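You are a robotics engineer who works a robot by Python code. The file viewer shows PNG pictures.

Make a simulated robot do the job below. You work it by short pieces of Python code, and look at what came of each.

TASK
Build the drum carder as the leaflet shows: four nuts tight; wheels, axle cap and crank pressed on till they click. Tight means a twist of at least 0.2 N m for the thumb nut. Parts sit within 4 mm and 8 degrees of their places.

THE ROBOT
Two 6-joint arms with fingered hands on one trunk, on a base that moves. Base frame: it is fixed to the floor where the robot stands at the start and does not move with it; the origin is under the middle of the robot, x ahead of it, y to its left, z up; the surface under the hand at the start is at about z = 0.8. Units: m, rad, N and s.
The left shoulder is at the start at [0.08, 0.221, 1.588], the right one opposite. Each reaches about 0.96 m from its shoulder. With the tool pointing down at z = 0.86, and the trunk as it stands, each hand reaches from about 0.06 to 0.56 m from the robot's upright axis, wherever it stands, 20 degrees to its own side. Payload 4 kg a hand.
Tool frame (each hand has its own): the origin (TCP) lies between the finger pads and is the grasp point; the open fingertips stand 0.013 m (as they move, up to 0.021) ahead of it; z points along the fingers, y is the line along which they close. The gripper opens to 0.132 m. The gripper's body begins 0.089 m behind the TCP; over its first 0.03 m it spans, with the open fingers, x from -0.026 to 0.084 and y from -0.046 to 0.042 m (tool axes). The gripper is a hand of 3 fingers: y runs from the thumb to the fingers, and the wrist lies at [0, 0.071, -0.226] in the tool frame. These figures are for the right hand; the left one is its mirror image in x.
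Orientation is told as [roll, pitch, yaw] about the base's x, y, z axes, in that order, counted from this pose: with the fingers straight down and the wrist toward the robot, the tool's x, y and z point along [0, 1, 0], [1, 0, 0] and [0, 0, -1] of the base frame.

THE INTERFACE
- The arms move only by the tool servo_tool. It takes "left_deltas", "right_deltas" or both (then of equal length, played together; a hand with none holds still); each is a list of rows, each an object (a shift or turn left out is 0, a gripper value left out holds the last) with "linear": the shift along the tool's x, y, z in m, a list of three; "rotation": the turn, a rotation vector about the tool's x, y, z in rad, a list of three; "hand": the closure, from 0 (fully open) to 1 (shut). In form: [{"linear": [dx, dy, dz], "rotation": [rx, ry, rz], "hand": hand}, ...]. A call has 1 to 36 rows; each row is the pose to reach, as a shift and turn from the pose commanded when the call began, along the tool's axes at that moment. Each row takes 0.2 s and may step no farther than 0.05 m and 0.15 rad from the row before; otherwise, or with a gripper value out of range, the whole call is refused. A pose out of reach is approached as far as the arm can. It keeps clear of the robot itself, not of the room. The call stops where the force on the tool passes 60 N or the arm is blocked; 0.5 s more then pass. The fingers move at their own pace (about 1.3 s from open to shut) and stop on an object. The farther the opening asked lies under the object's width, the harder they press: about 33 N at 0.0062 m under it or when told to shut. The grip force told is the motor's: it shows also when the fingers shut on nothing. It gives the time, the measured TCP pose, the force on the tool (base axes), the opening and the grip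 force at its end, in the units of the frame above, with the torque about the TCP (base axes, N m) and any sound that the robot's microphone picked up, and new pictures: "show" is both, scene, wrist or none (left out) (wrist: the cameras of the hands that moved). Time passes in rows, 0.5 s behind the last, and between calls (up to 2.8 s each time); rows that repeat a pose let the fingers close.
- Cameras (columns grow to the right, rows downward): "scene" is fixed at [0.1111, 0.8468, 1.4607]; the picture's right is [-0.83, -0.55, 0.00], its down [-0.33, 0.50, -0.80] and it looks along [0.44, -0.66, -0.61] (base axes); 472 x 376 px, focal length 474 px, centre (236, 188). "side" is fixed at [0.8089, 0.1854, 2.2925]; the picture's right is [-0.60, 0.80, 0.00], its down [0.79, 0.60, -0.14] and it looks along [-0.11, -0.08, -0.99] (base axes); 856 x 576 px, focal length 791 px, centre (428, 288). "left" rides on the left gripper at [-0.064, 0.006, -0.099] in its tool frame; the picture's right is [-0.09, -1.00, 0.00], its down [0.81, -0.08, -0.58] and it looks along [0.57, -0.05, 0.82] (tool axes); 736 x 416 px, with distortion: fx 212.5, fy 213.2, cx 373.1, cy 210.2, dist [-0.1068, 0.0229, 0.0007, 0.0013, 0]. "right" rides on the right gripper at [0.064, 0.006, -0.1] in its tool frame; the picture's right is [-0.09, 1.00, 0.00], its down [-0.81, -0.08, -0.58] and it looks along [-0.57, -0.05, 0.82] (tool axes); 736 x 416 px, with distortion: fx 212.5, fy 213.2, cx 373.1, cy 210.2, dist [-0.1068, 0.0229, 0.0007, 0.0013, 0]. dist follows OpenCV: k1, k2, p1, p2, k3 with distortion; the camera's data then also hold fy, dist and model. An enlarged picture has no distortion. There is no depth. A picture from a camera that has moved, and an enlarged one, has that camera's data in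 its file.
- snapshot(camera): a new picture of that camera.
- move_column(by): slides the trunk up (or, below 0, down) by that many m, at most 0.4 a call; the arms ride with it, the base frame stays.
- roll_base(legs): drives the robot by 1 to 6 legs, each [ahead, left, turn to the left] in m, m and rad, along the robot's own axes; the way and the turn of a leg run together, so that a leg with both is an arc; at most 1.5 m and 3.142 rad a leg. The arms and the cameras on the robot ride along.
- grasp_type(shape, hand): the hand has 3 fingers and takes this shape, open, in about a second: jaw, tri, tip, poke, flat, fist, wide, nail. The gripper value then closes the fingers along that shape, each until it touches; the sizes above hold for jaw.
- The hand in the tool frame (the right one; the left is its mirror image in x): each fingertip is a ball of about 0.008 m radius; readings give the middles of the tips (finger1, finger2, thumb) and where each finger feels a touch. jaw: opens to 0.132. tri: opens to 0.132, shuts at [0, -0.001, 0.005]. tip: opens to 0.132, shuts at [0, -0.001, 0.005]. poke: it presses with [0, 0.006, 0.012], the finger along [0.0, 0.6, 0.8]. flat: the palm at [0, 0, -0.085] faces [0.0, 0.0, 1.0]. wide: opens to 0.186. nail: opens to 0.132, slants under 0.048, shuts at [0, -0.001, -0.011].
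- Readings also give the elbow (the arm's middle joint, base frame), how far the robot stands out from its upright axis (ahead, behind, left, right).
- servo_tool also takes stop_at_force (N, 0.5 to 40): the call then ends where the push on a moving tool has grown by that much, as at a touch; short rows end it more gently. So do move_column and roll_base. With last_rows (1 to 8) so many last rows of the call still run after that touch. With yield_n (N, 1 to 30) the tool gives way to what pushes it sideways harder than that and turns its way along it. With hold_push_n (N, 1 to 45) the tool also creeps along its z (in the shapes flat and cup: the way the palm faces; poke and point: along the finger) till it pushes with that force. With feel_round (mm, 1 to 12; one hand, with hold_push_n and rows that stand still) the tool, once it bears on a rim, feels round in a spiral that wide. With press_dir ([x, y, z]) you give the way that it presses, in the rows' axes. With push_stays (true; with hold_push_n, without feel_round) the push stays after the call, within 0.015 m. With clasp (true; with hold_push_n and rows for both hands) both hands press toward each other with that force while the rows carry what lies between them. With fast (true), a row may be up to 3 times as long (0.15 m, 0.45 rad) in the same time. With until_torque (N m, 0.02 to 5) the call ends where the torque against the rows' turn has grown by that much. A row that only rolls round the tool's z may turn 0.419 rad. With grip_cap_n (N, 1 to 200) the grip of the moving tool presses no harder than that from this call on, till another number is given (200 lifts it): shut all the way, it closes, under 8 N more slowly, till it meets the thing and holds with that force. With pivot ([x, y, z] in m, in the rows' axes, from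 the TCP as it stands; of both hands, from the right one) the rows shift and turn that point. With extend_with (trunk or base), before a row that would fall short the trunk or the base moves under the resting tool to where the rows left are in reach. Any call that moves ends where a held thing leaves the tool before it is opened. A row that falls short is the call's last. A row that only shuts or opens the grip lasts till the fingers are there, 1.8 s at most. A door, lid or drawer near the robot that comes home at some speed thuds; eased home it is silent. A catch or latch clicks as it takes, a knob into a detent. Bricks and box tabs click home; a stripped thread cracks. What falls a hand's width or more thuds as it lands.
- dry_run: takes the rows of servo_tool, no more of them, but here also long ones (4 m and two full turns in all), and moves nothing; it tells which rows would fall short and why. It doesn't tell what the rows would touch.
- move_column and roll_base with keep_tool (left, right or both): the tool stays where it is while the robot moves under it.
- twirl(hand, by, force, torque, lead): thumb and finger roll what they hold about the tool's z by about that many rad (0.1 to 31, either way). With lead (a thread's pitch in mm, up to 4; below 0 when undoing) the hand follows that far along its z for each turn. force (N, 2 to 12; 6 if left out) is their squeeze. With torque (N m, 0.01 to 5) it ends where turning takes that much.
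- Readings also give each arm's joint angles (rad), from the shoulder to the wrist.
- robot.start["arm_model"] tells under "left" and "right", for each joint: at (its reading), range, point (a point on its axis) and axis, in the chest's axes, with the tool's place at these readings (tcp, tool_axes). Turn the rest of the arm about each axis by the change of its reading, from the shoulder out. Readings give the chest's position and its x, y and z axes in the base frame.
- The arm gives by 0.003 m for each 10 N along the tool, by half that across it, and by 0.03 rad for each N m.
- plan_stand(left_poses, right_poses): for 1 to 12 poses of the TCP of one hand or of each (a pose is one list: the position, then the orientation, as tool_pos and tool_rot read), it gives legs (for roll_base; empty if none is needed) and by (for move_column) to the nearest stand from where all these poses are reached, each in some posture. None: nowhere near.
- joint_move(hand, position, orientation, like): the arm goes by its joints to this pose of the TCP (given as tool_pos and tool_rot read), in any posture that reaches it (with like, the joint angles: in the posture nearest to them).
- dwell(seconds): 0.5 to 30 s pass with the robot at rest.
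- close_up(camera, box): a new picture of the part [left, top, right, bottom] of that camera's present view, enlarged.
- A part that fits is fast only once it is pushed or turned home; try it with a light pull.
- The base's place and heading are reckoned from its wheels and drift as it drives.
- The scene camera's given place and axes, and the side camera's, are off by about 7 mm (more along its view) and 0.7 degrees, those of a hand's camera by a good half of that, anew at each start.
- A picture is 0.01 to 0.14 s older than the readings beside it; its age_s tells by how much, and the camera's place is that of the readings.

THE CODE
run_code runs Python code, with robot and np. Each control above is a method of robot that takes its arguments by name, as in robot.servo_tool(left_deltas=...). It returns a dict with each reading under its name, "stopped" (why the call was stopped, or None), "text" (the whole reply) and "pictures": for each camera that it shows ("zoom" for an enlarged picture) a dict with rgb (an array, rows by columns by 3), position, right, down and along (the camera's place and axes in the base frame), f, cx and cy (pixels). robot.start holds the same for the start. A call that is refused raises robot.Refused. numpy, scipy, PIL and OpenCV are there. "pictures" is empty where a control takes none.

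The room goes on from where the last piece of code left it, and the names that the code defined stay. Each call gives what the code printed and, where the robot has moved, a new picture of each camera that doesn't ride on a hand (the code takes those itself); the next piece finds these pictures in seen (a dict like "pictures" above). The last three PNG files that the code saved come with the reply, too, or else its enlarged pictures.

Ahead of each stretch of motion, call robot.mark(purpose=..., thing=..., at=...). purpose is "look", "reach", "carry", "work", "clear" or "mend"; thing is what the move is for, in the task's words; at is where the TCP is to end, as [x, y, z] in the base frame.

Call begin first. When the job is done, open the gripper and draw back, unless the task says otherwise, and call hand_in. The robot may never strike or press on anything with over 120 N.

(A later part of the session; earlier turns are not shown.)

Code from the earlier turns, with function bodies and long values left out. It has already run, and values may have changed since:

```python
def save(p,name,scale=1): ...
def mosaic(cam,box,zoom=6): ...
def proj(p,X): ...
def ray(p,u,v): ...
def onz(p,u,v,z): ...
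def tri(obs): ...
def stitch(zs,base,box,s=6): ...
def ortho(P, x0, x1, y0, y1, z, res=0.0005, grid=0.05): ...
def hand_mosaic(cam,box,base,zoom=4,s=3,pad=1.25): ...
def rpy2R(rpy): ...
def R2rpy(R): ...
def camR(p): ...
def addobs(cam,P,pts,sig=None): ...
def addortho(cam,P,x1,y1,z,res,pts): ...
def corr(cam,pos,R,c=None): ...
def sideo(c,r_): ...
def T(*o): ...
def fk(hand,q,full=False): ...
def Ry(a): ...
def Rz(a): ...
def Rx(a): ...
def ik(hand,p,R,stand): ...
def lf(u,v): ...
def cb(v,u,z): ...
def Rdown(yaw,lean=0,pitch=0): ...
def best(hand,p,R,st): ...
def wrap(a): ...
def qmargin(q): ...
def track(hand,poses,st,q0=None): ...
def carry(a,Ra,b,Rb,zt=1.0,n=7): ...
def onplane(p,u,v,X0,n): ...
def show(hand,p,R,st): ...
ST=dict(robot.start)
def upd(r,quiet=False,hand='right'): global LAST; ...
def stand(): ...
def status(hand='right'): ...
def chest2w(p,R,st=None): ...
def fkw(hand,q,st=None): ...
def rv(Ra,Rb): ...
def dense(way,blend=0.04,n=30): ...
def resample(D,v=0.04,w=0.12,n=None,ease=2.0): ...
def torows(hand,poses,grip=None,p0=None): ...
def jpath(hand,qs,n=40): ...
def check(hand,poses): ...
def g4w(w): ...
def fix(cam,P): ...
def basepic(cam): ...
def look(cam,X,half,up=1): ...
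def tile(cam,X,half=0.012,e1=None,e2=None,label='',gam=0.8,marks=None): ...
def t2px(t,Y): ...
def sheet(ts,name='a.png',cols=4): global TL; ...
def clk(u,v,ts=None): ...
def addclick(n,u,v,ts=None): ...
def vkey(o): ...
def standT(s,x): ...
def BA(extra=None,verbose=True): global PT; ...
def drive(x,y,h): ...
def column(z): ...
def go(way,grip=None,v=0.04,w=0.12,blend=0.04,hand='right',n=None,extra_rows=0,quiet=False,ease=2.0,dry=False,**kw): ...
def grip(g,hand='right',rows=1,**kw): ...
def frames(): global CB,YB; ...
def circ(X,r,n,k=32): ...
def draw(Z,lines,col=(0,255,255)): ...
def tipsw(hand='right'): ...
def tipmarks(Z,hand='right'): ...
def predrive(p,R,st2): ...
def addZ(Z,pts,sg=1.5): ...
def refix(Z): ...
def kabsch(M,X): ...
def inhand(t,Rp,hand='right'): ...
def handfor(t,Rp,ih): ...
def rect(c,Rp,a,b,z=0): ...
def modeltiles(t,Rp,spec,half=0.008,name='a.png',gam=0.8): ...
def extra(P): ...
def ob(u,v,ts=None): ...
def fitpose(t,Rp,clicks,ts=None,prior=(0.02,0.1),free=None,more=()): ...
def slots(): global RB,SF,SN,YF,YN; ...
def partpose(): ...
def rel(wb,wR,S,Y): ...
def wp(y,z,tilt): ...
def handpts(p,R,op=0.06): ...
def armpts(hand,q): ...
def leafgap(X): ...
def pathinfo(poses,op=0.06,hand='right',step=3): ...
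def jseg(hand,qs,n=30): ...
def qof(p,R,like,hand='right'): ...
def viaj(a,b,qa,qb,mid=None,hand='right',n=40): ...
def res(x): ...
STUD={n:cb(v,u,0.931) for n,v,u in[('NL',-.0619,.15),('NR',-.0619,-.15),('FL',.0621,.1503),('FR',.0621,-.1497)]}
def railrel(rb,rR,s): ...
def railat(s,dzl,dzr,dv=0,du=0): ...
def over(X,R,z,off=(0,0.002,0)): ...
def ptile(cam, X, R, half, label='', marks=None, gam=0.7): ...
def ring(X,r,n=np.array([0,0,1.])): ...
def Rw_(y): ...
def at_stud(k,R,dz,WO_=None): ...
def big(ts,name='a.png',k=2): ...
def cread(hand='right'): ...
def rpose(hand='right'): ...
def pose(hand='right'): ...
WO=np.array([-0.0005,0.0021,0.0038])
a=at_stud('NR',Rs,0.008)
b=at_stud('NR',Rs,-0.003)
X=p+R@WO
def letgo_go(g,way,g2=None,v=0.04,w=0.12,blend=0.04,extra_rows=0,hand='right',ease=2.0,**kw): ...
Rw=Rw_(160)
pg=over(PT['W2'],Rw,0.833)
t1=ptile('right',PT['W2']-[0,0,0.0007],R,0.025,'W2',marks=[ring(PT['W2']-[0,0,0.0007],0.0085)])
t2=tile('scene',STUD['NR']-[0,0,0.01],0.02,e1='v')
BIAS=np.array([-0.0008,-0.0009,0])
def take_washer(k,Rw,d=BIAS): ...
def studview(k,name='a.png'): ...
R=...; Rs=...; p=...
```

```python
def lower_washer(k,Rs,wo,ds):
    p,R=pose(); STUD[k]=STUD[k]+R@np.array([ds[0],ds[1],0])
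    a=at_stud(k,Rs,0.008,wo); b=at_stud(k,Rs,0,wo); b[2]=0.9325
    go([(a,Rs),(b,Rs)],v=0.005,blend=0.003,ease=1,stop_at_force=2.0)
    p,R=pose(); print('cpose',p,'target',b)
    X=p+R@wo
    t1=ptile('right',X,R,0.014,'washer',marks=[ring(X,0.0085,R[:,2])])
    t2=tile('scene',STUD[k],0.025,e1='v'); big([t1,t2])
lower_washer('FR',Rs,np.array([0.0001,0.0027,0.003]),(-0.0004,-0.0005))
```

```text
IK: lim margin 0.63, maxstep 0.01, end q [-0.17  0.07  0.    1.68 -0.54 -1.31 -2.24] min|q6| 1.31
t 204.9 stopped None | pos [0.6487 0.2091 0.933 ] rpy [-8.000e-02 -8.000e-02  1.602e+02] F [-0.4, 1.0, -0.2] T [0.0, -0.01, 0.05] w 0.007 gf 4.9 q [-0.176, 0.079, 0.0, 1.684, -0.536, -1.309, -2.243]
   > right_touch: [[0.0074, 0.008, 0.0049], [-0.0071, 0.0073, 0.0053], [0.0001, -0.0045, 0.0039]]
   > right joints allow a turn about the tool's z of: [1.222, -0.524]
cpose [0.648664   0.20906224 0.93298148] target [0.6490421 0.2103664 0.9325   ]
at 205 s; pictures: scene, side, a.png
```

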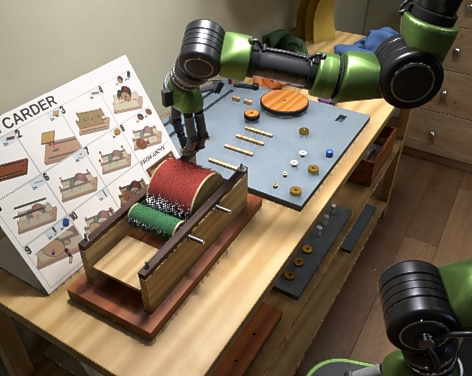

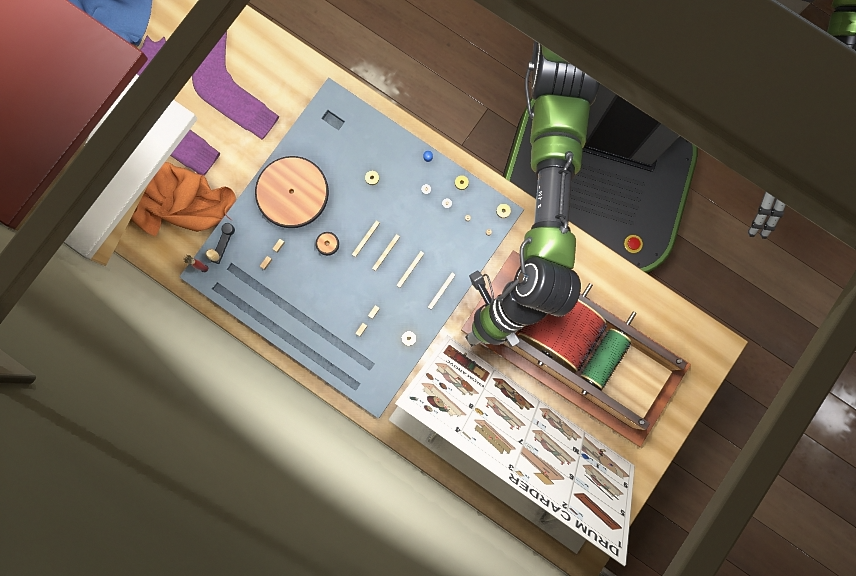

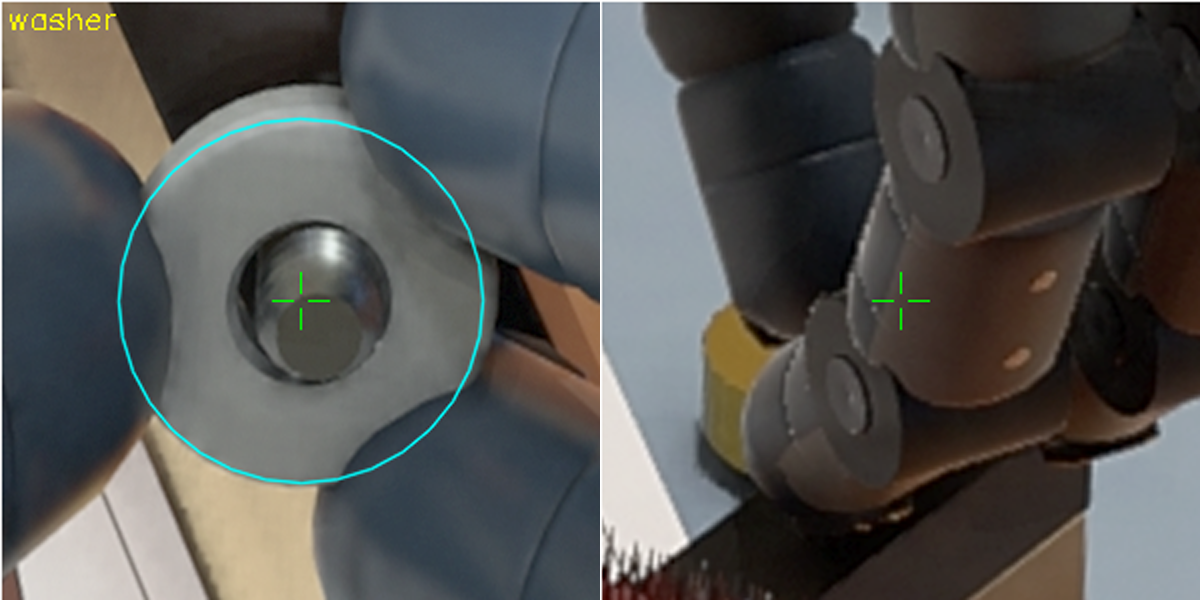

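```python
p,R=pose(); Rw=Rw_(142); pg=PT['W3']+Rw@BIAS-Rw@WO; pg[2]=0.8327
robot.mark(purpose='clear',thing='washer',at=[float(p[0]),float(p[1]),0.96])
grip(g4w(0.027))
robot.mark(purpose='reach',thing='washer',at=[float(x) for x in pg])
go([(p+[0,0,0.035],R),(np.array([0.57,0.11,0.965]),Rw_(152)),(pg+[0,0,0.05],Rw),(pg+[0,0,0.008],Rw)],v=0.038,blend=[0.018,0.05,0.035],ease=2.5)
def washview(k,prev):
    p,R=pose(); X=PT[k]-[0,0,0.0007]+R@BIAS
    t1=ptile('right',X,R,0.025,k,marks=[ring(X,0.0085)])
    t2=tile('scene',STUD[prev]-[0,0,0.01],0.02,e1='v'); big([t1,t2])
washview('W3','FR')
```

```text
t 206.7 stopped None | pos [0.6487 0.209  0.9331] rpy [-9.0000e-02 -6.0000e-02  1.6021e+02] F [-0.9, 0.2, 0.4] T [-0.02, 0.0, 0.01] w 0.0277 gf 0.1 q [-0.176, 0.079, 0.0, 1.684, -0.536, -1.309, -2.243]
   > right joints allow a turn about the tool's z of: [1.222, -0.524]
   tips [[0.0126, 0.0224, 0.0065], [-0.012, 0.0229, 0.0053], [0.0002, -0.0236, 0.0041]]
  IK: lim margin 0.50, maxstep 0.10, end q [ 0.29 -0.42  0.    1.87 -0.55 -0.98 -2.21] min|q6| 0.98
t 209.7 stopped None | pos [ 5.042e-01 -2.000e-04  8.394e-01] rpy [-3.3000e-01  3.0000e-02  1.4206e+02] F [0.2, -0.2, 0.0] T [0.01, 0.03, -0.03] w 0.0278 gf 0.0 q [0.274, -0.412, 0.0, 1.868, -0.55, -0.97, -2.196]
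   > right joints allow a turn about the tool's z of: [1.571, 0.0]
at 210 s; pictures: scene, side, a.png
```

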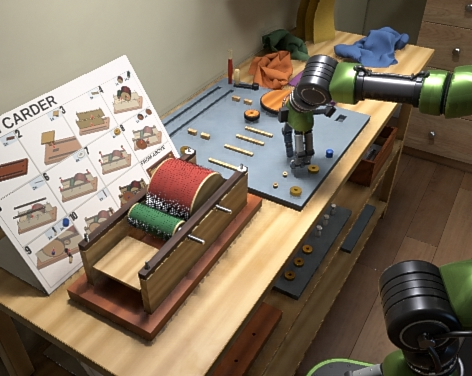

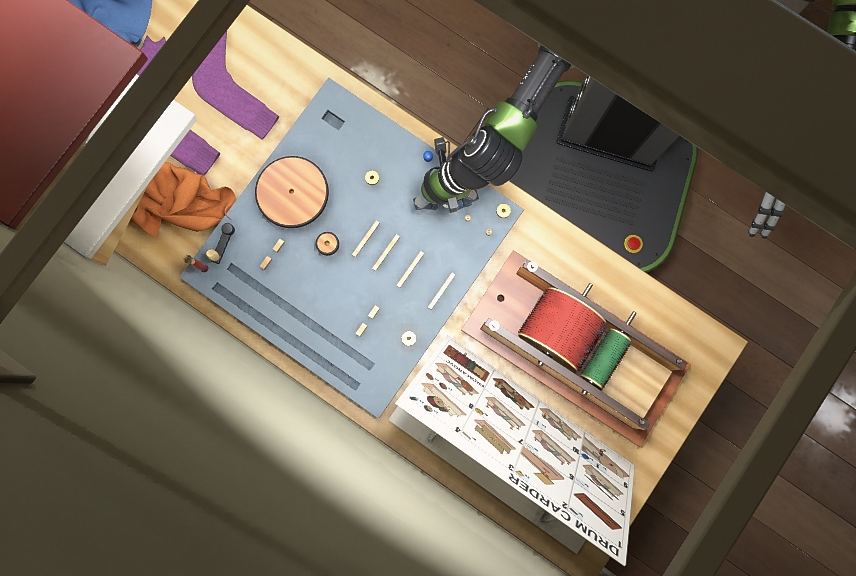

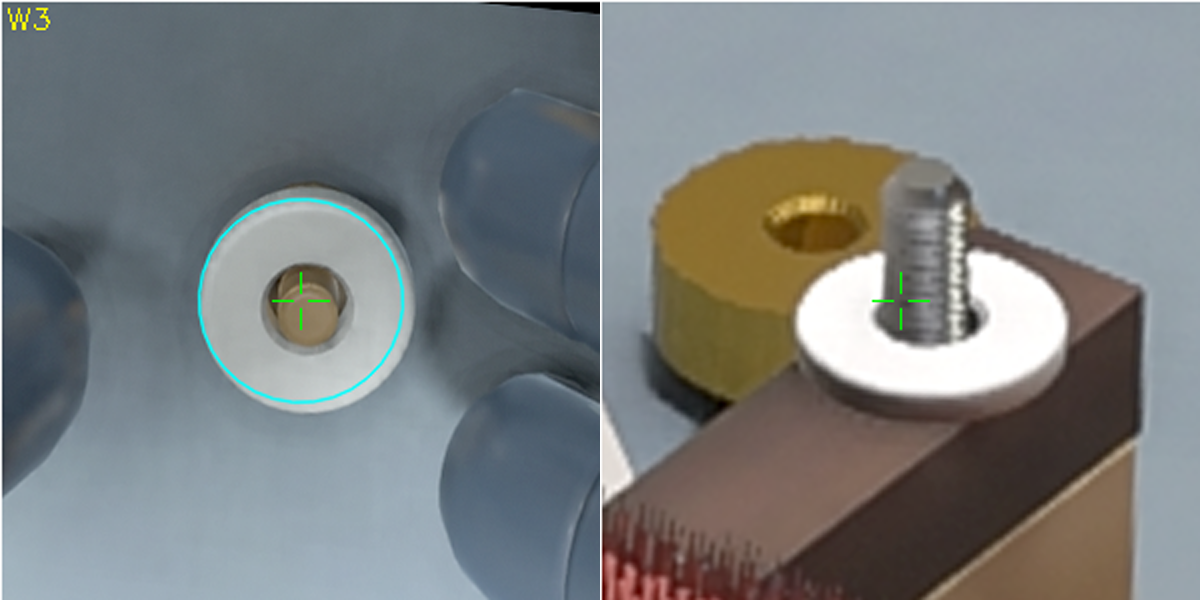

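```python
if take_washer('W3',Rw,BIAS+[-0.0005,0.0006,0]):
    Rs=Rw_(178); STUD['NL']=PT['sNL']+Rs@BIAS
    robot.mark(purpose='carry',thing='washer',at=[float(x) for x in at_stud('NL',Rs,-0.003)])
    p,R=pose(); zg=p[2]; ph=at_stud('NL',Rs,0.022)
    go([(p+[0,0,0.05],R),(np.array([0.50,0.13,0.995]),Rw_(152)),(np.array([0.50,0.40,1.0]),Rw_(172)),(ph+[0,0,0.028],Rs),(ph,Rs)],v=0.042,blend=[0.03,0.08,0.05,0.022],ease=2.5,extra_rows=1)
    studview('NL'); print(zg)
```

```text
t 211.5 stopped None | pos [0.5031 0.0013 0.8332] rpy [ 1.2000e-01 -1.4000e-01  1.4218e+02] F [0.0, -0.4, 0.4] T [-0.01, -0.02, 0.01] w 0.0278 gf 0.1 q [0.264, -0.405, 0.0, 1.841, -0.562, -0.969, -2.178]
   > right joints allow a turn about the tool's z of: [1.571, 0.0]
t 213.0 stopped None | pos [0.5026 0.001  0.8332] rpy [ 1.1000e-01 -1.6000e-01  1.4217e+02] F [0.7, -0.3, 0.3] T [-0.01, 0.0, -0.01] w 0.0094 gf 3.3 q [0.265, -0.405, 0.0, 1.841, -0.562, -0.969, -2.178]
   > right_touch: [[0.0061, 0.0064, 0.0039], [-0.0077, 0.0068, 0.0042], [0.0011, -0.0077, 0.002]]
   > right joints allow a turn about the tool's z of: [1.571, 0.0]
   tips [[0.0119, 0.0102, 0.0049], [-0.0118, 0.0131, 0.0048], [-0.0008, -0.0108, 0.0037]]
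width 0.0094 ok True
  IK: lim margin 0.34, maxstep 0.14, end q [-0.81  0.37  0.    1.35 -0.65 -1.46 -1.95] min|q6| 0.98
t 217.9 stopped None | pos [0.5048 0.5013 0.9532] rpy [2.600e-01 1.700e-01 1.778e+02] F [0.6, -0.1, -0.5] T [0.04, -0.01, 0.0] w 0.0068 gf 5.3 q [-0.812, 0.389, 0.0, 1.326, -0.654, -1.454, -1.946]
   > right_touch: [[0.0072, 0.005, 0.0053], [-0.0071, 0.0066, 0.0044], [-0.0001, -0.0071, 0.0036]]
   > right joints allow a turn about the tool's z of: [1.047, -0.873]
washer-stud in tool axes [ -0.   -2.7 -18.1]
0.833162660961488
at 218 s; pictures: scene, side, a.png
```

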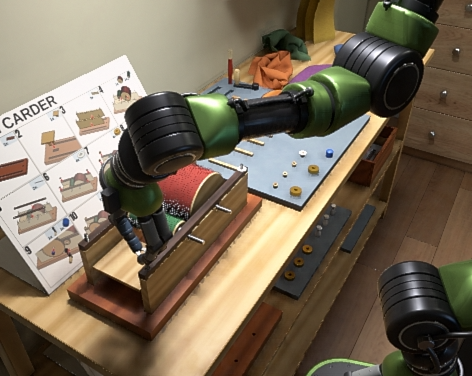

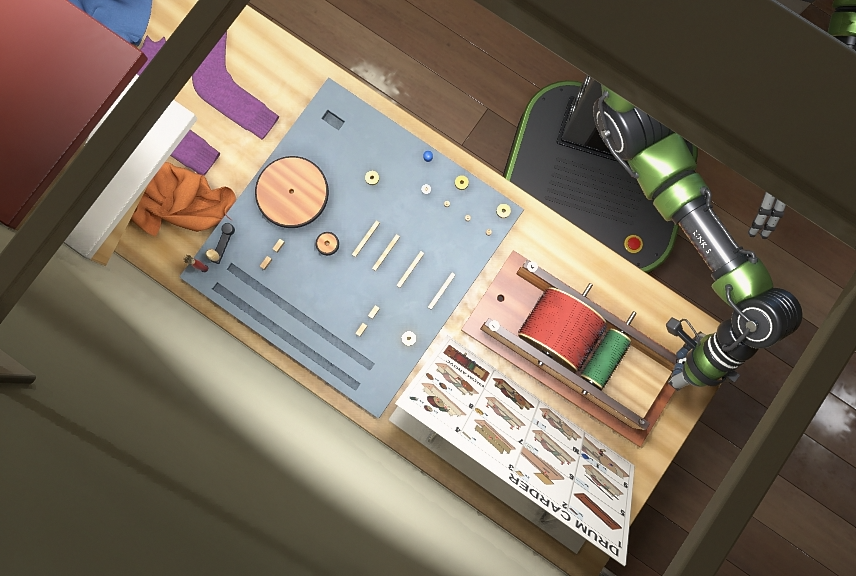

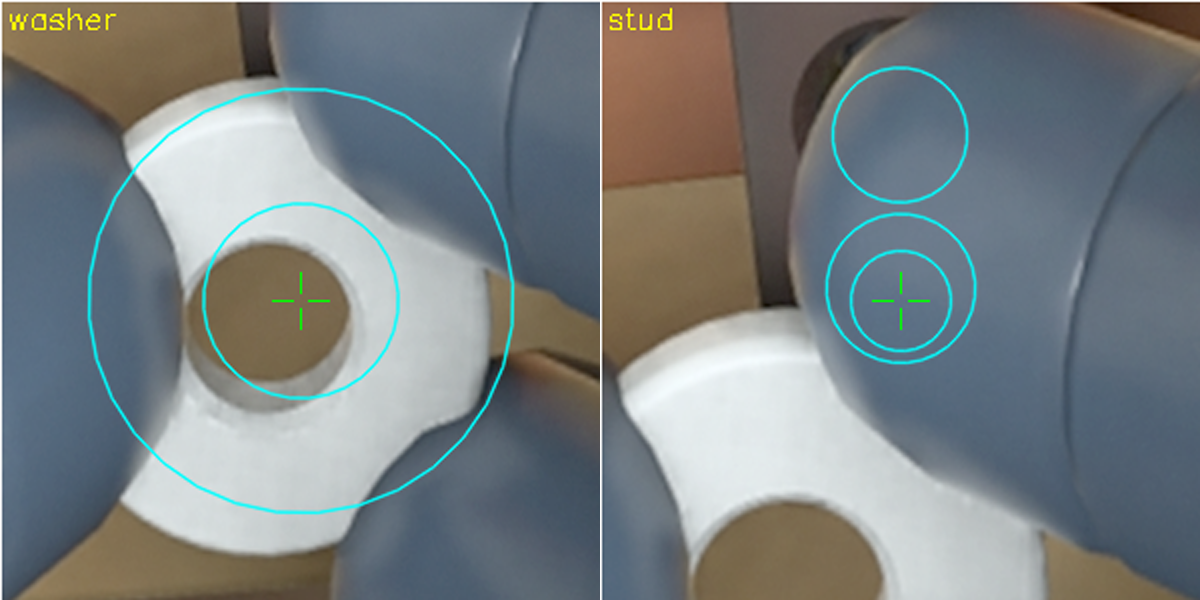

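```python
wo=np.array([-0.0014,0.0008,0.0045])
go([(at_stud('NL',Rs,0.017,wo),Rs)],v=0.005,ease=1)
def studview(k,wo=None,name='a.png'):
    wo=WO if wo is None else wo
    p,R=pose(); X=p+R@wo; S_=STUD[k]
    t1=ptile('right',X,R,0.012,'washer',marks=[ring(X,0.0085,R[:,2]),ring(X,0.0039,R[:,2])])
    t2=ptile('right',S_,R,0.012,'stud',marks=[ring(S_,0.002),ring(S_-[0,0,0.001],0.003),ring(S_-[0,0,0.0146],0.003)])
    big([t1,t2],name); print('washer-stud in tool axes',np.round(R.T@(X-S_)*1e3,1))
    t3=tile('scene',S_+[0,0,0.006],0.02,e1='v',marks=[ring(X,0.009,R[:,2]),ring(S_,0.002)]); big([t3],'b.png')
studview('NL',wo)
```

```text
t 218.7 stopped None | pos [0.5006 0.5006 0.9553] rpy [1.2000e-01 2.5000e-01 1.7771e+02] F [-0.7, -0.2, 0.7] T [0.01, 0.02, 0.0] w 0.0068 gf 4.9 q [-0.817, 0.382, 0.0, 1.337, -0.656, -1.459, -1.944]
   > right_touch: [[0.007, 0.0057, 0.0048], [-0.0075, 0.0063, 0.0044], [-0.0003, -0.0072, 0.004]]
   > right joints allow a turn about the tool's z of: [1.047, -0.873]
washer-stud in tool axes [ -0.    0.1 -19.4]
at 219 s; pictures: scene, side, a.png, b.png
```

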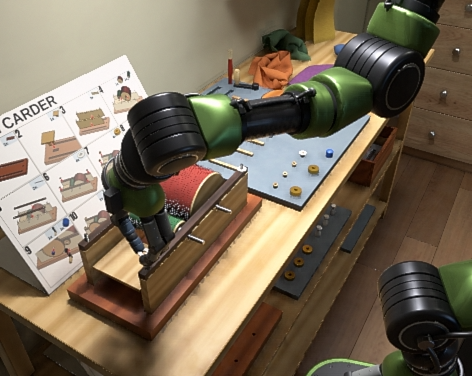

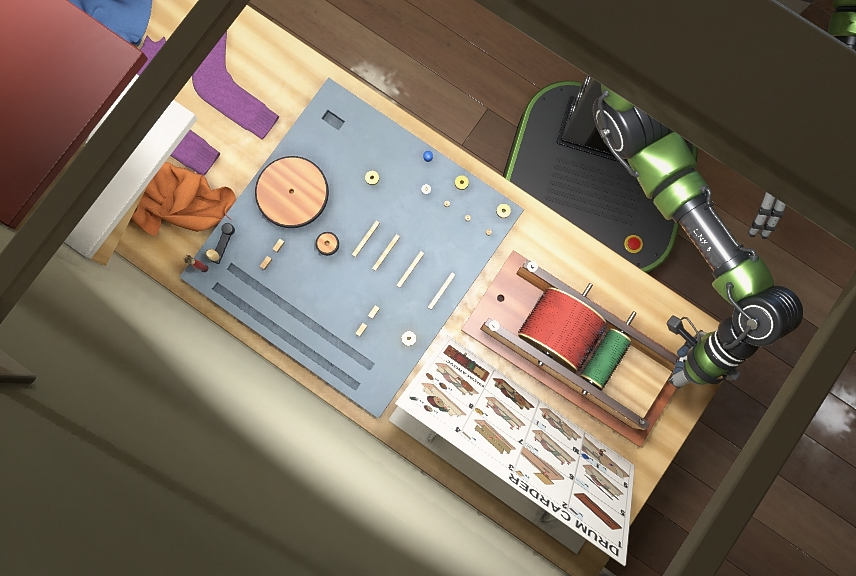

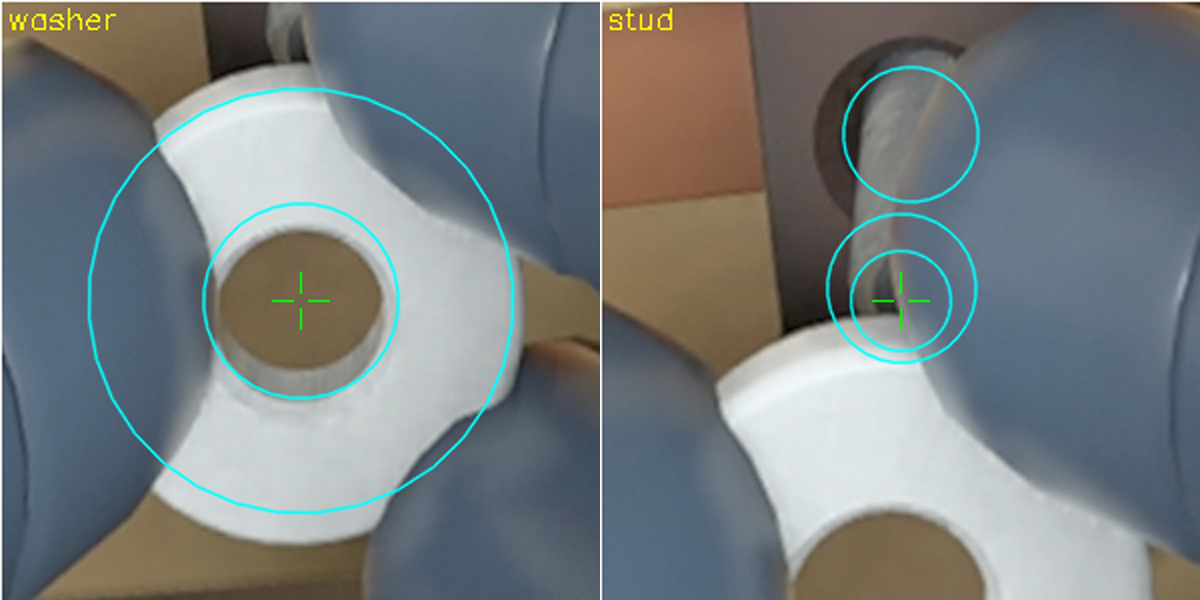

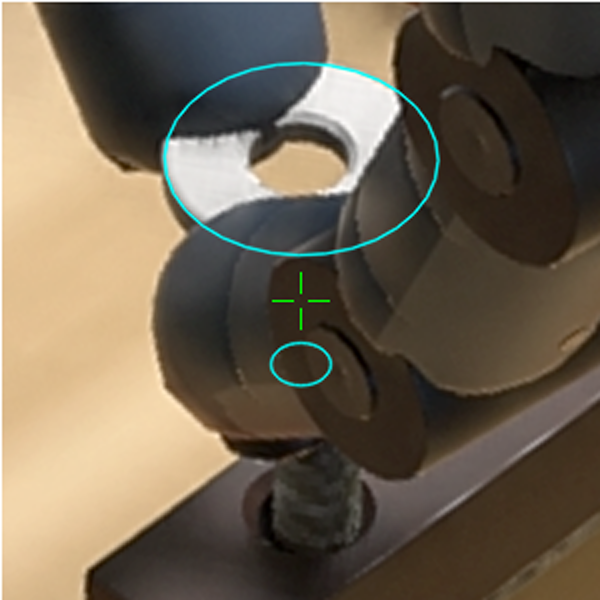

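```python
lower_washer('NL',Rs,np.array([-0.0018,0.0008,0.004]),(0.0005,0.0009))
```

```text
t 220.3 stopped None | pos [0.4999 0.4991 0.9313] rpy [-8.000e-02 -1.600e-01  1.783e+02] F [0.8, 0.1, 0.0] T [0.01, 0.0, 0.0] w 0.0068 gf 4.4 q [-0.813, 0.374, 0.0, 1.285, -0.653, -1.401, -1.911]
   > right_touch: [[0.0067, 0.0047, 0.0053], [-0.0069, 0.0073, 0.0039], [0.0, -0.007, 0.0045]]
   > right joints allow a turn about the tool's z of: [1.222, -0.873]
cpose [0.49989484 0.49912363 0.93127596] target [0.49985415 0.49958637 0.9325    ]
at 220 s; pictures: scene, side, a.png
```

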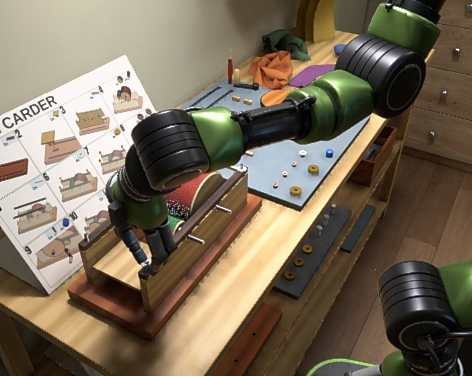

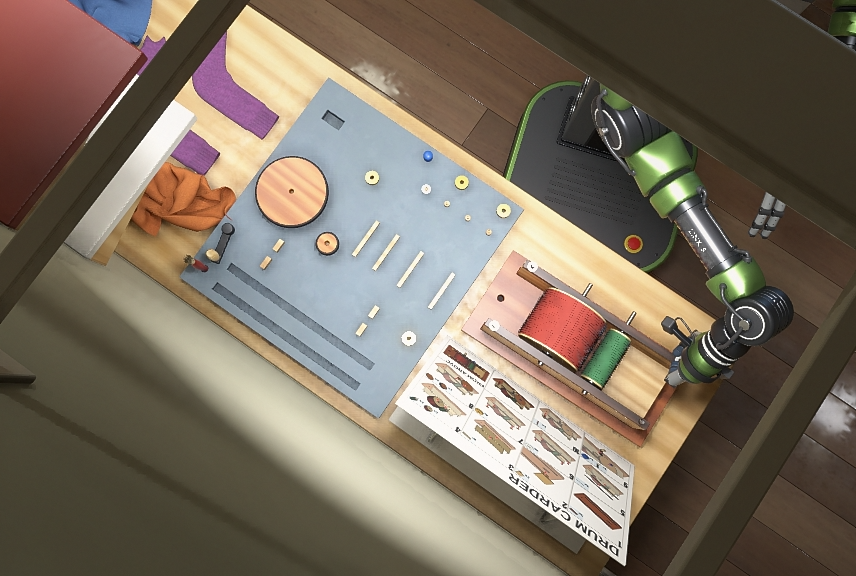

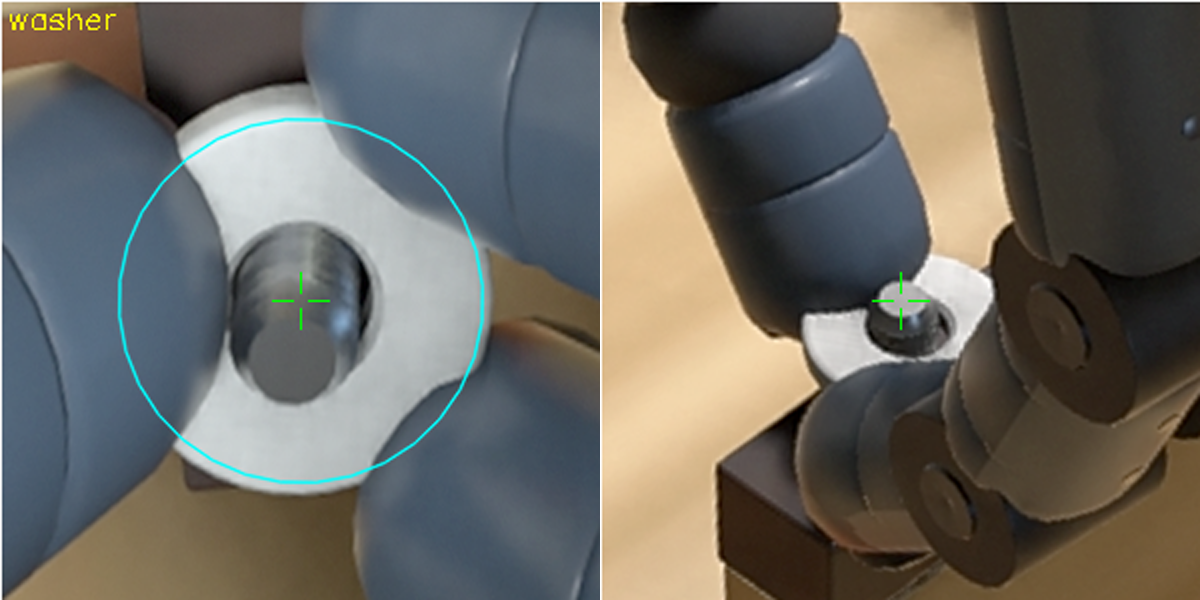

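```python
p,R=pose(); Rw=Rw_(160); pg=PT['W4']+Rw@BIAS*0.8-Rw@WO; pg[2]=0.8327
robot.mark(purpose='clear',thing='washer',at=[float(p[0]),float(p[1]),0.96])
grip(g4w(0.027))
robot.mark(purpose='reach',thing='washer',at=[float(x) for x in pg])
go([(p+[0,0,0.045],R),(np.array([0.50,0.38,1.0]),Rw_(172)),(np.array([0.503,0.12,0.99]),Rw_(163)),(pg+[0,0,0.055],Rw),(pg+[0,0,0.008],Rw)],v=0.045,blend=[0.025,0.05,0.08,0.04],ease=2.5)
washview('W4','NL')
```

```text
t 221.5 stopped None | pos [0.4998 0.499  0.9311] rpy [-7.0000e-02 -1.8000e-01  1.7831e+02] F [-0.5, -0.5, 0.0] T [0.04, -0.04, 0.02] w 0.0273 gf 0.2 q [-0.813, 0.374, 0.0, 1.285, -0.653, -1.401, -1.911]
   > right joints allow a turn about the tool's z of: [1.222, -0.873]
   tips [[0.0115, 0.0212, 0.0048], [-0.0119, 0.0205, 0.0046], [0.0008, -0.0221, 0.0037]]
  IK: lim margin 0.02, maxstep 0.17, end q [ 0.6  -0.42  0.    1.87 -0.11 -0.76 -2.98] min|q6| 0.76
18 rows: right hand would fall short: row 14, 15, 16, 17, 18 (row 14: the arm would meet the robot's body; short by 0.005 m and 0.0 rad; the last pose is in reach with the trunk moved by 0.05 m; with extend_with the robot looks for a place from which the rows are in reach)
Traceback (most recent call last):
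  File "code110", line 5, in <module>
    go([(p+[0,0,0.045],R),(np.array([0.50,0.38,1.0]),Rw_(172)),(np.array([0.503,0.12,0.99]),Rw_(163)),(pg+[0,0,0.055],Rw),(pg+[0,0,0.008],Rw)],v=0.045,blend=[0.025,0.05,0.08,0.04],ease=2.5)
    ~~^^^^^^^^^^^^^^^^^^^^^^^^^^^^^^^^^^^^^^^^^^^^^^^^^^^^^^^^^^^^^^^^^^^^^^^^^^^^^^^^^^^^^^^^^^^^^^^^^^^^^^^^^^^^^^^^^^^^^^^^^^^^^^^^^^^^^^^^^^^^^^^^^^^^^^^^^^^^^^^^^^^^^^^^^^^^^^^^^^^^^^^
  File "code23", line 11, in go
    raise RuntimeError('dry run')
RuntimeError: dry run
at 222 s; pictures: scene, side
```

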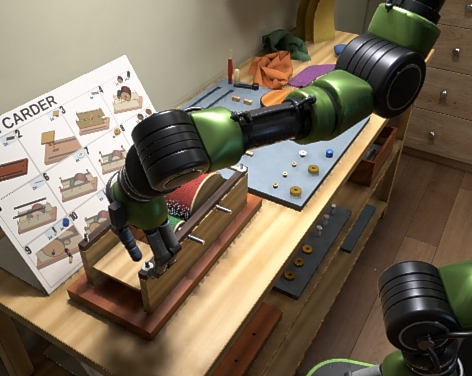

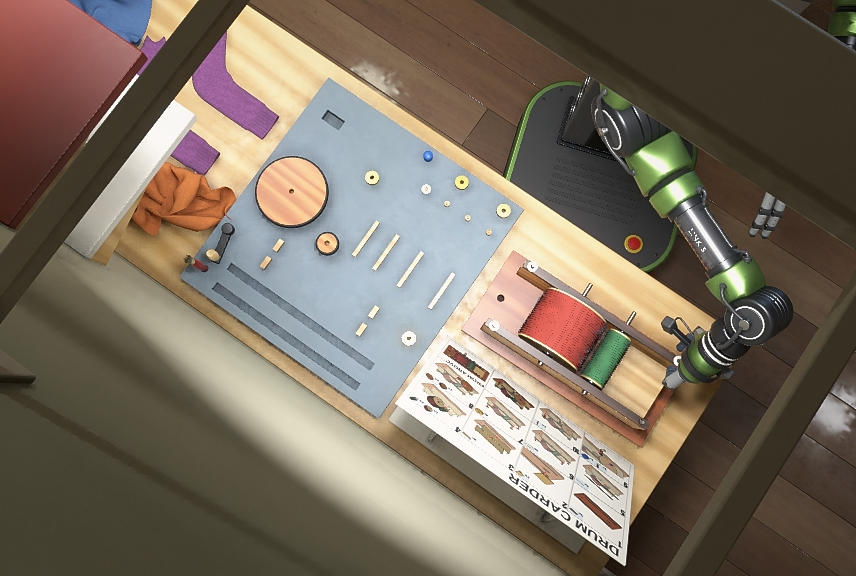

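```python
p,R=pose(); Rw=Rw_(135); pg=PT['W4']+Rw@BIAS*0.8-Rw@WO; pg[2]=0.8327
go([(p+[0,0,0.045],R),(np.array([0.505,0.38,1.0]),Rw_(168)),(np.array([0.51,0.12,0.99]),Rw_(145)),(pg+[0,0,0.055],Rw),(pg+[0,0,0.008],Rw)],v=0.045,blend=[0.025,0.05,0.08,0.04],ease=2.5)
washview('W4','NL')
```

```text
IK: lim margin 0.31, maxstep 0.16, end q [ 0.47 -0.39  0.    1.85 -0.51 -0.95 -2.28] min|q6| 0.95
18 rows: right hand would fall short: row 15, 16, 17, 18 (row 15: the arm would meet the robot's body; short by 0.013 m and 0.017 rad; another posture of the arm reaches the last pose; with extend_with the robot looks for a place from which the rows are in reach)
Traceback (most recent call last):
  File "code111", line 2, in <module>
    go([(p+[0,0,0.045],R),(np.array([0.505,0.38,1.0]),Rw_(168)),(np.array([0.51,0.12,0.99]),Rw_(145)),(pg+[0,0,0.055],Rw),(pg+[0,0,0.008],Rw)],v=0.045,blend=[0.025,0.05,0.08,0.04],ease=2.5)
    ~~^^^^^^^^^^^^^^^^^^^^^^^^^^^^^^^^^^^^^^^^^^^^^^^^^^^^^^^^^^^^^^^^^^^^^^^^^^^^^^^^^^^^^^^^^^^^^^^^^^^^^^^^^^^^^^^^^^^^^^^^^^^^^^^^^^^^^^^^^^^^^^^^^^^^^^^^^^^^^^^^^^^^^^^^^^^^^^^^^^^^^^^
  File "code23", line 11, in go
    raise RuntimeError('dry run')
RuntimeError: dry run
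at 222 s; pictures: scene, side
```

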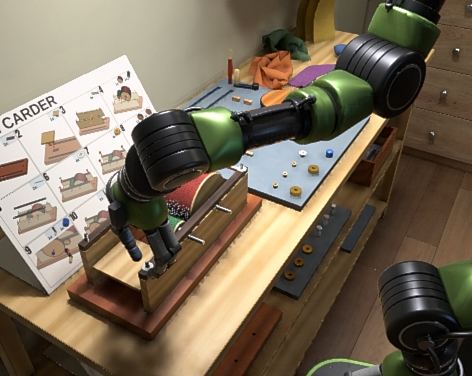

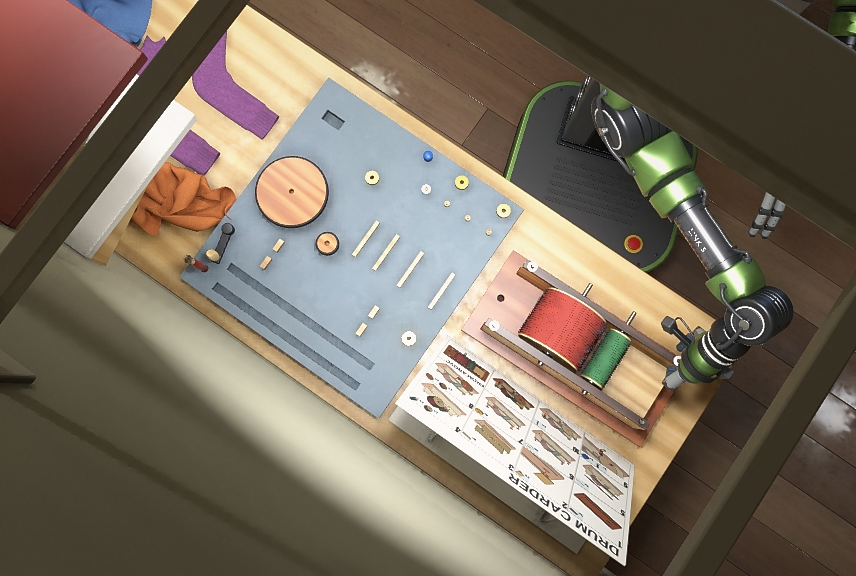

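```python
def probe(targets,hand='right',via=None):
    P0=pose(hand); poses=(via or [])+targets
    rows=torows(hand,poses)
    return robot.dry_run(**{hand+'_deltas':rows})['text'].split('\n')[0]
p,R=pose()
for nm in ['W4','nutC','nutD','nutB','nutA']:
    for y in (90,105,120,135,150,165):
        Rw=Rw_(y); X=PT[nm].copy(); X[2]=0.832
        via=[(p+[0,0,0.06],R),(np.array([0.55,0.2,1.0]),Rw_((y+178)/2))]
        t=probe([(X+[0,0,0.1],Rw),(X,Rw)],via=via)
        m,Q=track('right',resample(dense([(p,R)]+via+[(X+[0,0,0.1],Rw),(X,Rw)])),stand(),ST['right_joint angles'])
        print(nm,y,None if Q is None else np.round(Q[-1],2),t[:170])
```

```text
W4 90 [ 0.37 -0.27  0.    1.73 -0.7  -1.49 -1.51] every row is in reach
W4 105 [ 0.38 -0.32  0.    1.77 -0.69 -1.3  -1.72] every row is in reach
W4 120 [ 0.41 -0.36  0.    1.8  -0.64 -1.11 -1.95] every row is in reach
W4 135 [ 0.47 -0.39  0.    1.83 -0.53 -0.93 -2.25] right hand would fall short: row 3, 4 (row 3: the arm would meet the robot's body; short by 0.039 m and 0.052 rad; another posture of the arm reaches the last pose; with 
W4 150 [ 0.54 -0.42  0.    1.84 -0.31 -0.79 -2.65] right hand would fall short: row 3, 4 (row 3: the arm would meet the robot's body; short by 0.058 m and 0.052 rad; another posture of the arm reaches the last pose; with 
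W4 165 [ 0.62 -0.43  0.    1.85  0.   -0.73 -3.14] right hand would fall short: row 3, 4 (row 3: the arm would meet the robot's body; short by 0.075 m and 0.035 rad; no clear posture reaches the last pose from here; it do
nutC 90 [ 0.17 -0.39  0.    1.83 -0.68 -1.59 -1.34] every row is in reach
nutC 105 [ 0.17 -0.44  0.    1.86 -0.71 -1.41 -1.53] every row is in reach
nutC 120 [ 0.19 -0.48  0.    1.89 -0.7  -1.22 -1.73] every row is in reach
nutC 135 [ 0.23 -0.53  0.    1.91 -0.64 -1.01 -1.99] every row is in reach
nutC 150 [ 0.32 -0.56  0.    1.92 -0.49 -0.82 -2.33] right hand would fall short: row 3, 4 (row 3: the arm would meet the robot's body; short by 0.019 m and 0.017 rad; no clear posture reaches the last pose from here; it do
nutC 165 [ 0.42 -0.58  0.    1.93 -0.2  -0.68 -2.83] right hand would fall short: row 3, 4 (row 3: the arm would meet the robot's body; short by 0.037 m and 0.017 rad; no clear posture reaches the last pose from here; it do
nutD 90 [-0.2  -0.31  0.    1.77 -0.6  -1.83 -1.05] right hand would fall short: row 3 (row 3: joint 5 at its end (1 is at the shoulder); short by 0.05 m and 0.244 rad; another posture of the arm reaches the last pose; wit
nutD 105 [-0.23 -0.35  0.    1.8  -0.66 -1.69 -1.24] every row is in reach
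nutD 120 [-0.25 -0.4   0.    1.83 -0.7  -1.52 -1.42] every row is in reach
nutD 135 [-0.25 -0.45  0.    1.86 -0.71 -1.34 -1.61] every row is in reach
nutD 150 [-0.22 -0.49  0.    1.89 -0.68 -1.14 -1.83] every row is in reach
nutD 165 [-0.16 -0.53  0.    1.91 -0.59 -0.94 -2.11] every row is in reach
nutB 90 [ 0.66 -0.11  0.    1.59 -0.69 -1.31 -1.75] every row is in reach
nutB 105 [ 0.68 -0.16  0.    1.64 -0.63 -1.14 -1.98] every row is in reach
nutB 120 [ 0.72 -0.19  0.    1.67 -0.52 -0.97 -2.27] every row is in reach
nutB 135 [ 0.78 -0.22  0.    1.69 -0.32 -0.84 -2.64] every row is in reach
nutB 150 [ 0.84 -0.23  0.    1.7  -0.04 -0.78 -3.08] right hand would fall short: row 3, 4 (row 3: joint 6 at its end (1 is at the shoulder); short by 0.023 m and 0.017 rad; no clear posture reaches the last pose from here;
nutB 165 [ 0.9  -0.22  0.    1.69  0.25 -0.81 -3.53] right hand would fall short: row 3, 4 (row 3: joint 6 at its end (1 is at the shoulder); short by 0.125 m and 0.035 rad; another posture of the arm reaches the last pose;
nutA 90 [ 0.09  0.54  0.    0.71 -0.67 -1.5  -1.17] every row is in reach
nutA 105 [ 0.09  0.45  0.    0.85 -0.71 -1.38 -1.39] every row is in reach
nutA 120 [ 0.09  0.38  0.    0.96 -0.72 -1.24 -1.62] every row is in reach
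nutA 135 [ 0.1   0.32  0.    1.06 -0.68 -1.09 -1.87] every row is in reach
nutA 150 [ 0.13  0.28  0.    1.12 -0.58 -0.94 -2.15] every row is in reach
nutA 165 [ 0.16  0.24  0.    1.17 -0.4  -0.81 -2.49] every row is in reach
at 222 s; pictures: scene, side
```

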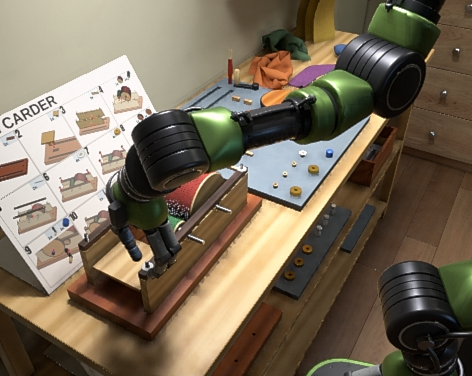

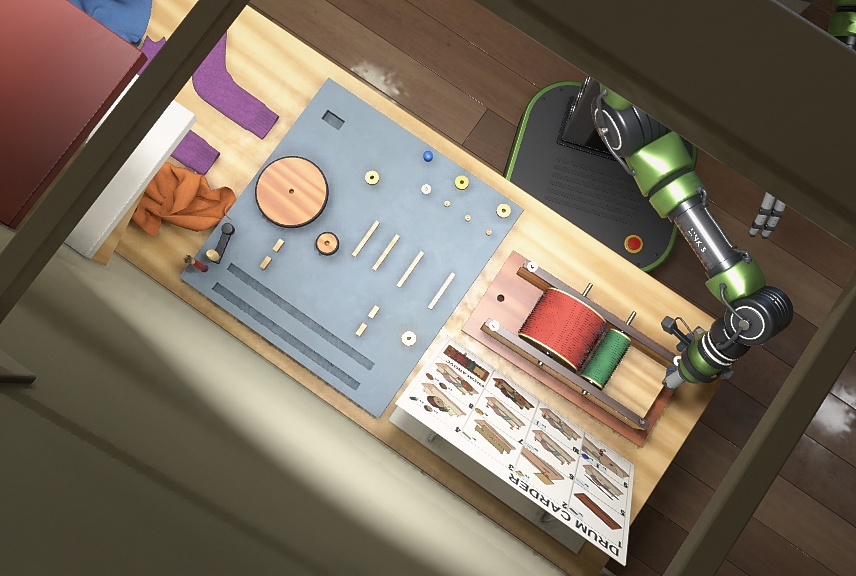

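```python
p,R=pose()
for y in (125,123,121):
    Rw=Rw_(y); pg=PT['W4']+Rw@BIAS*0.8-Rw@WO; pg[2]=0.8327
    way=[(p+[0,0,0.045],R),(np.array([0.505,0.38,1.0]),Rw_(165)),(np.array([0.52,0.12,0.99]),Rw_(138)),(pg+[0,0,0.055],Rw),(pg+[0,0,0.008],Rw)]
    t=probe(resample(dense([(p,R)]+way+[(pg-[0,0,0.002],Rw)],[0.025,0.05,0.08,0.04,0.001]),0.045)); print(y,t[:120])
    if t.startswith('every'): break
go(way,v=0.045,blend=[0.025,0.05,0.08,0.04],ease=2.5)
washview('W4','NL')
```

```text
125 every row is in reach
  IK: lim margin 0.27, maxstep 0.16, end q [ 0.44 -0.37  0.    1.84 -0.6  -1.07 -2.07] min|q6| 1.07
t 226.6 stopped None | pos [ 0.5054 -0.0477  0.8406] rpy [-2.6000e-01 -1.0000e-01  1.2485e+02] F [-1.2, 0.3, -0.1] T [0.01, 0.0, 0.01] w 0.0275 gf 0.1 q [0.417, -0.368, 0.0, 1.841, -0.607, -1.075, -2.053]
   > right joints allow a turn about the tool's z of: [1.396, -0.349]
at 227 s; pictures: scene, side, a.png
```

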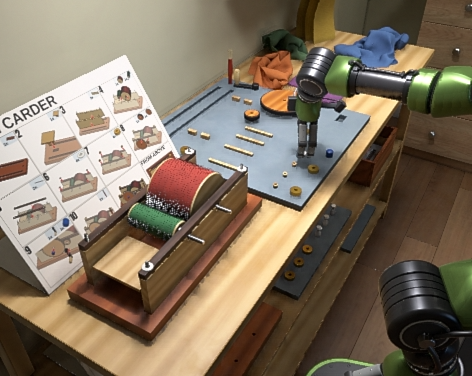

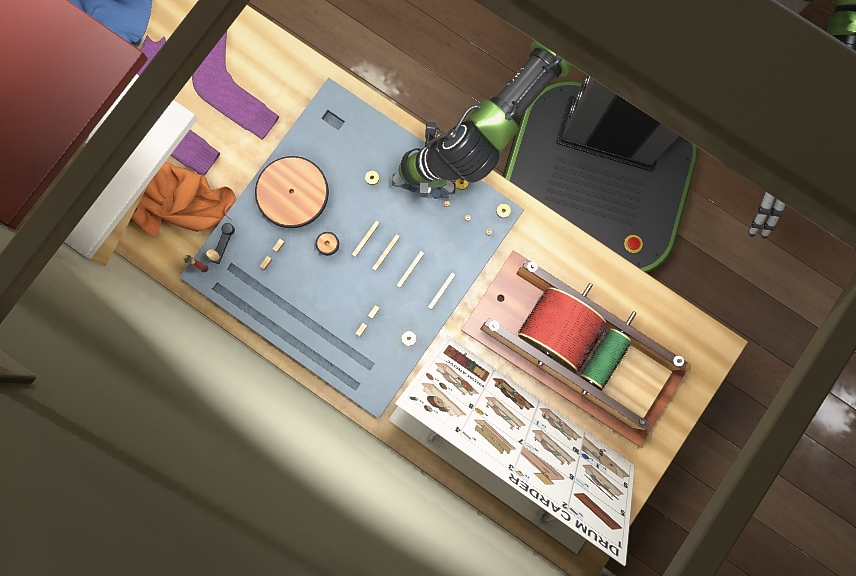

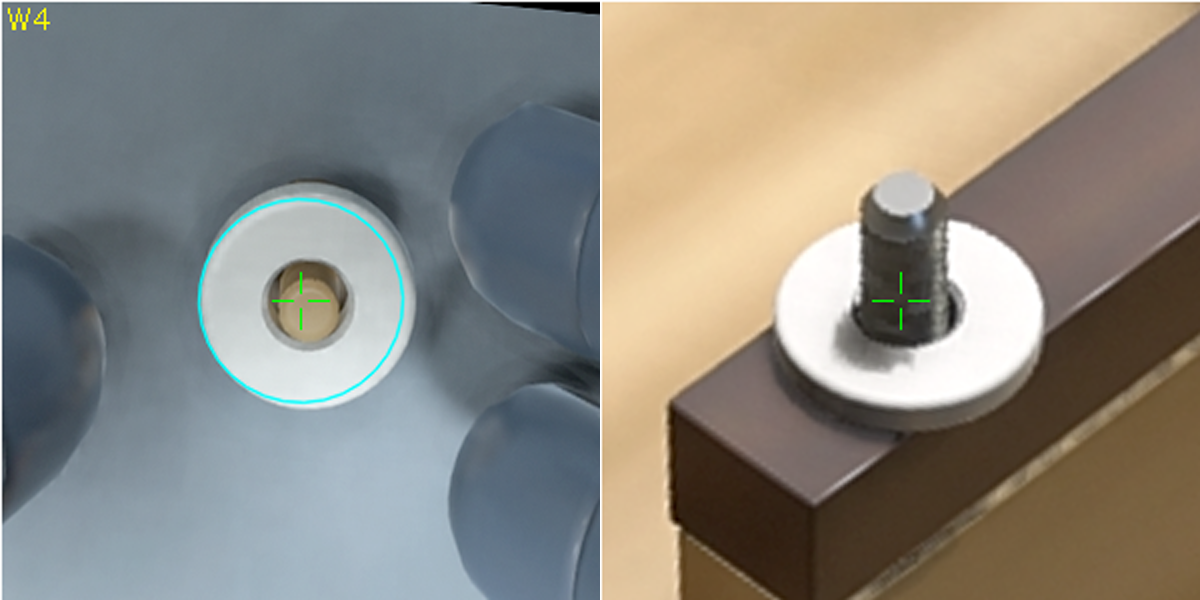

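```python
Rs=Rw_(182); STUD['FL']=PT['sFL']+Rs@np.array([-0.0003,0,0])
if take_washer('W4',Rw,BIAS+[-0.0003,0.0007,0]):
    robot.mark(purpose='carry',thing='washer',at=[float(x) for x in at_stud('FL',Rs,-0.003)])
    p,R=pose(); zg=p[2]; ph=at_stud('FL',Rs,0.023,np.array([-0.0005,0.0005,0.0038]))
    go([(p+[0,0,0.05],R),(np.array([0.55,0.12,1.0]),Rw_(142)),(np.array([0.60,0.40,1.005]),Rw_(172)),(ph+[0,0,0.028],Rs),(ph,Rs)],v=0.042,blend=[0.03,0.08,0.05,0.022],ease=2.5,extra_rows=1)
    studview('FL'); print(zg)
```

```text
t 227.5 stopped None | pos [ 0.5054 -0.048   0.8329] rpy [  0.31  -0.14 124.86] F [-0.1, -0.4, 0.2] T [-0.01, 0.0, 0.03] w 0.0275 gf 0.2 q [0.414, -0.361, 0.0, 1.813, -0.616, -1.068, -2.042]
   > right joints allow a turn about the tool's z of: [1.571, -0.524]
t 229.0 stopped None | pos [ 0.5053 -0.048   0.8327] rpy [  0.33  -0.14 124.87] F [-0.4, -0.6, 0.4] T [0.0, -0.04, 0.0] w 0.0097 gf 4.2 q [0.414, -0.361, 0.0, 1.813, -0.616, -1.066, -2.042]
   > right_touch: [[0.0068, 0.0081, 0.0042], [-0.0068, 0.0063, 0.0045], [-0.001, -0.0059, 0.0037]]
   > right joints allow a turn about the tool's z of: [1.571, -0.524]
   tips [[0.0114, 0.0133, 0.0048], [-0.0118, 0.0107, 0.0046], [-0.0003, -0.0135, 0.0039]]
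width 0.0097 ok True
  IK: lim margin 0.37, maxstep 0.18, end q [-0.62  0.57  0.    1.04 -0.59 -1.22 -2.1 ] min|q6| 1.08
t 230.9 stopped stopped in row 8 (right hand): the held thing left the tool; the commanded pose is now the measured one | pos [0.5333 0.0613 0.9563] rpy [  0.24   0.31 136.13] F [-0.5, -0.5, -0.7] T [0.04, 0.0, -0.01] w 0.0 gf 4.3 q [0.024, -0.293, 0.0, 2.122, -0.62, -1.484, -2.101]
   > right joints allow a turn about the tool's z of: [0.698, -0.698]
   > heard: thud
   > stopped in row 8 (right hand): the held thing left the tool; the commanded pose is now the measured one
washer-stud in tool axes [ 385.6 -244.2  -18.1]
0.832725621854698
at 231 s; pictures: scene, side, a.png, b.png
```

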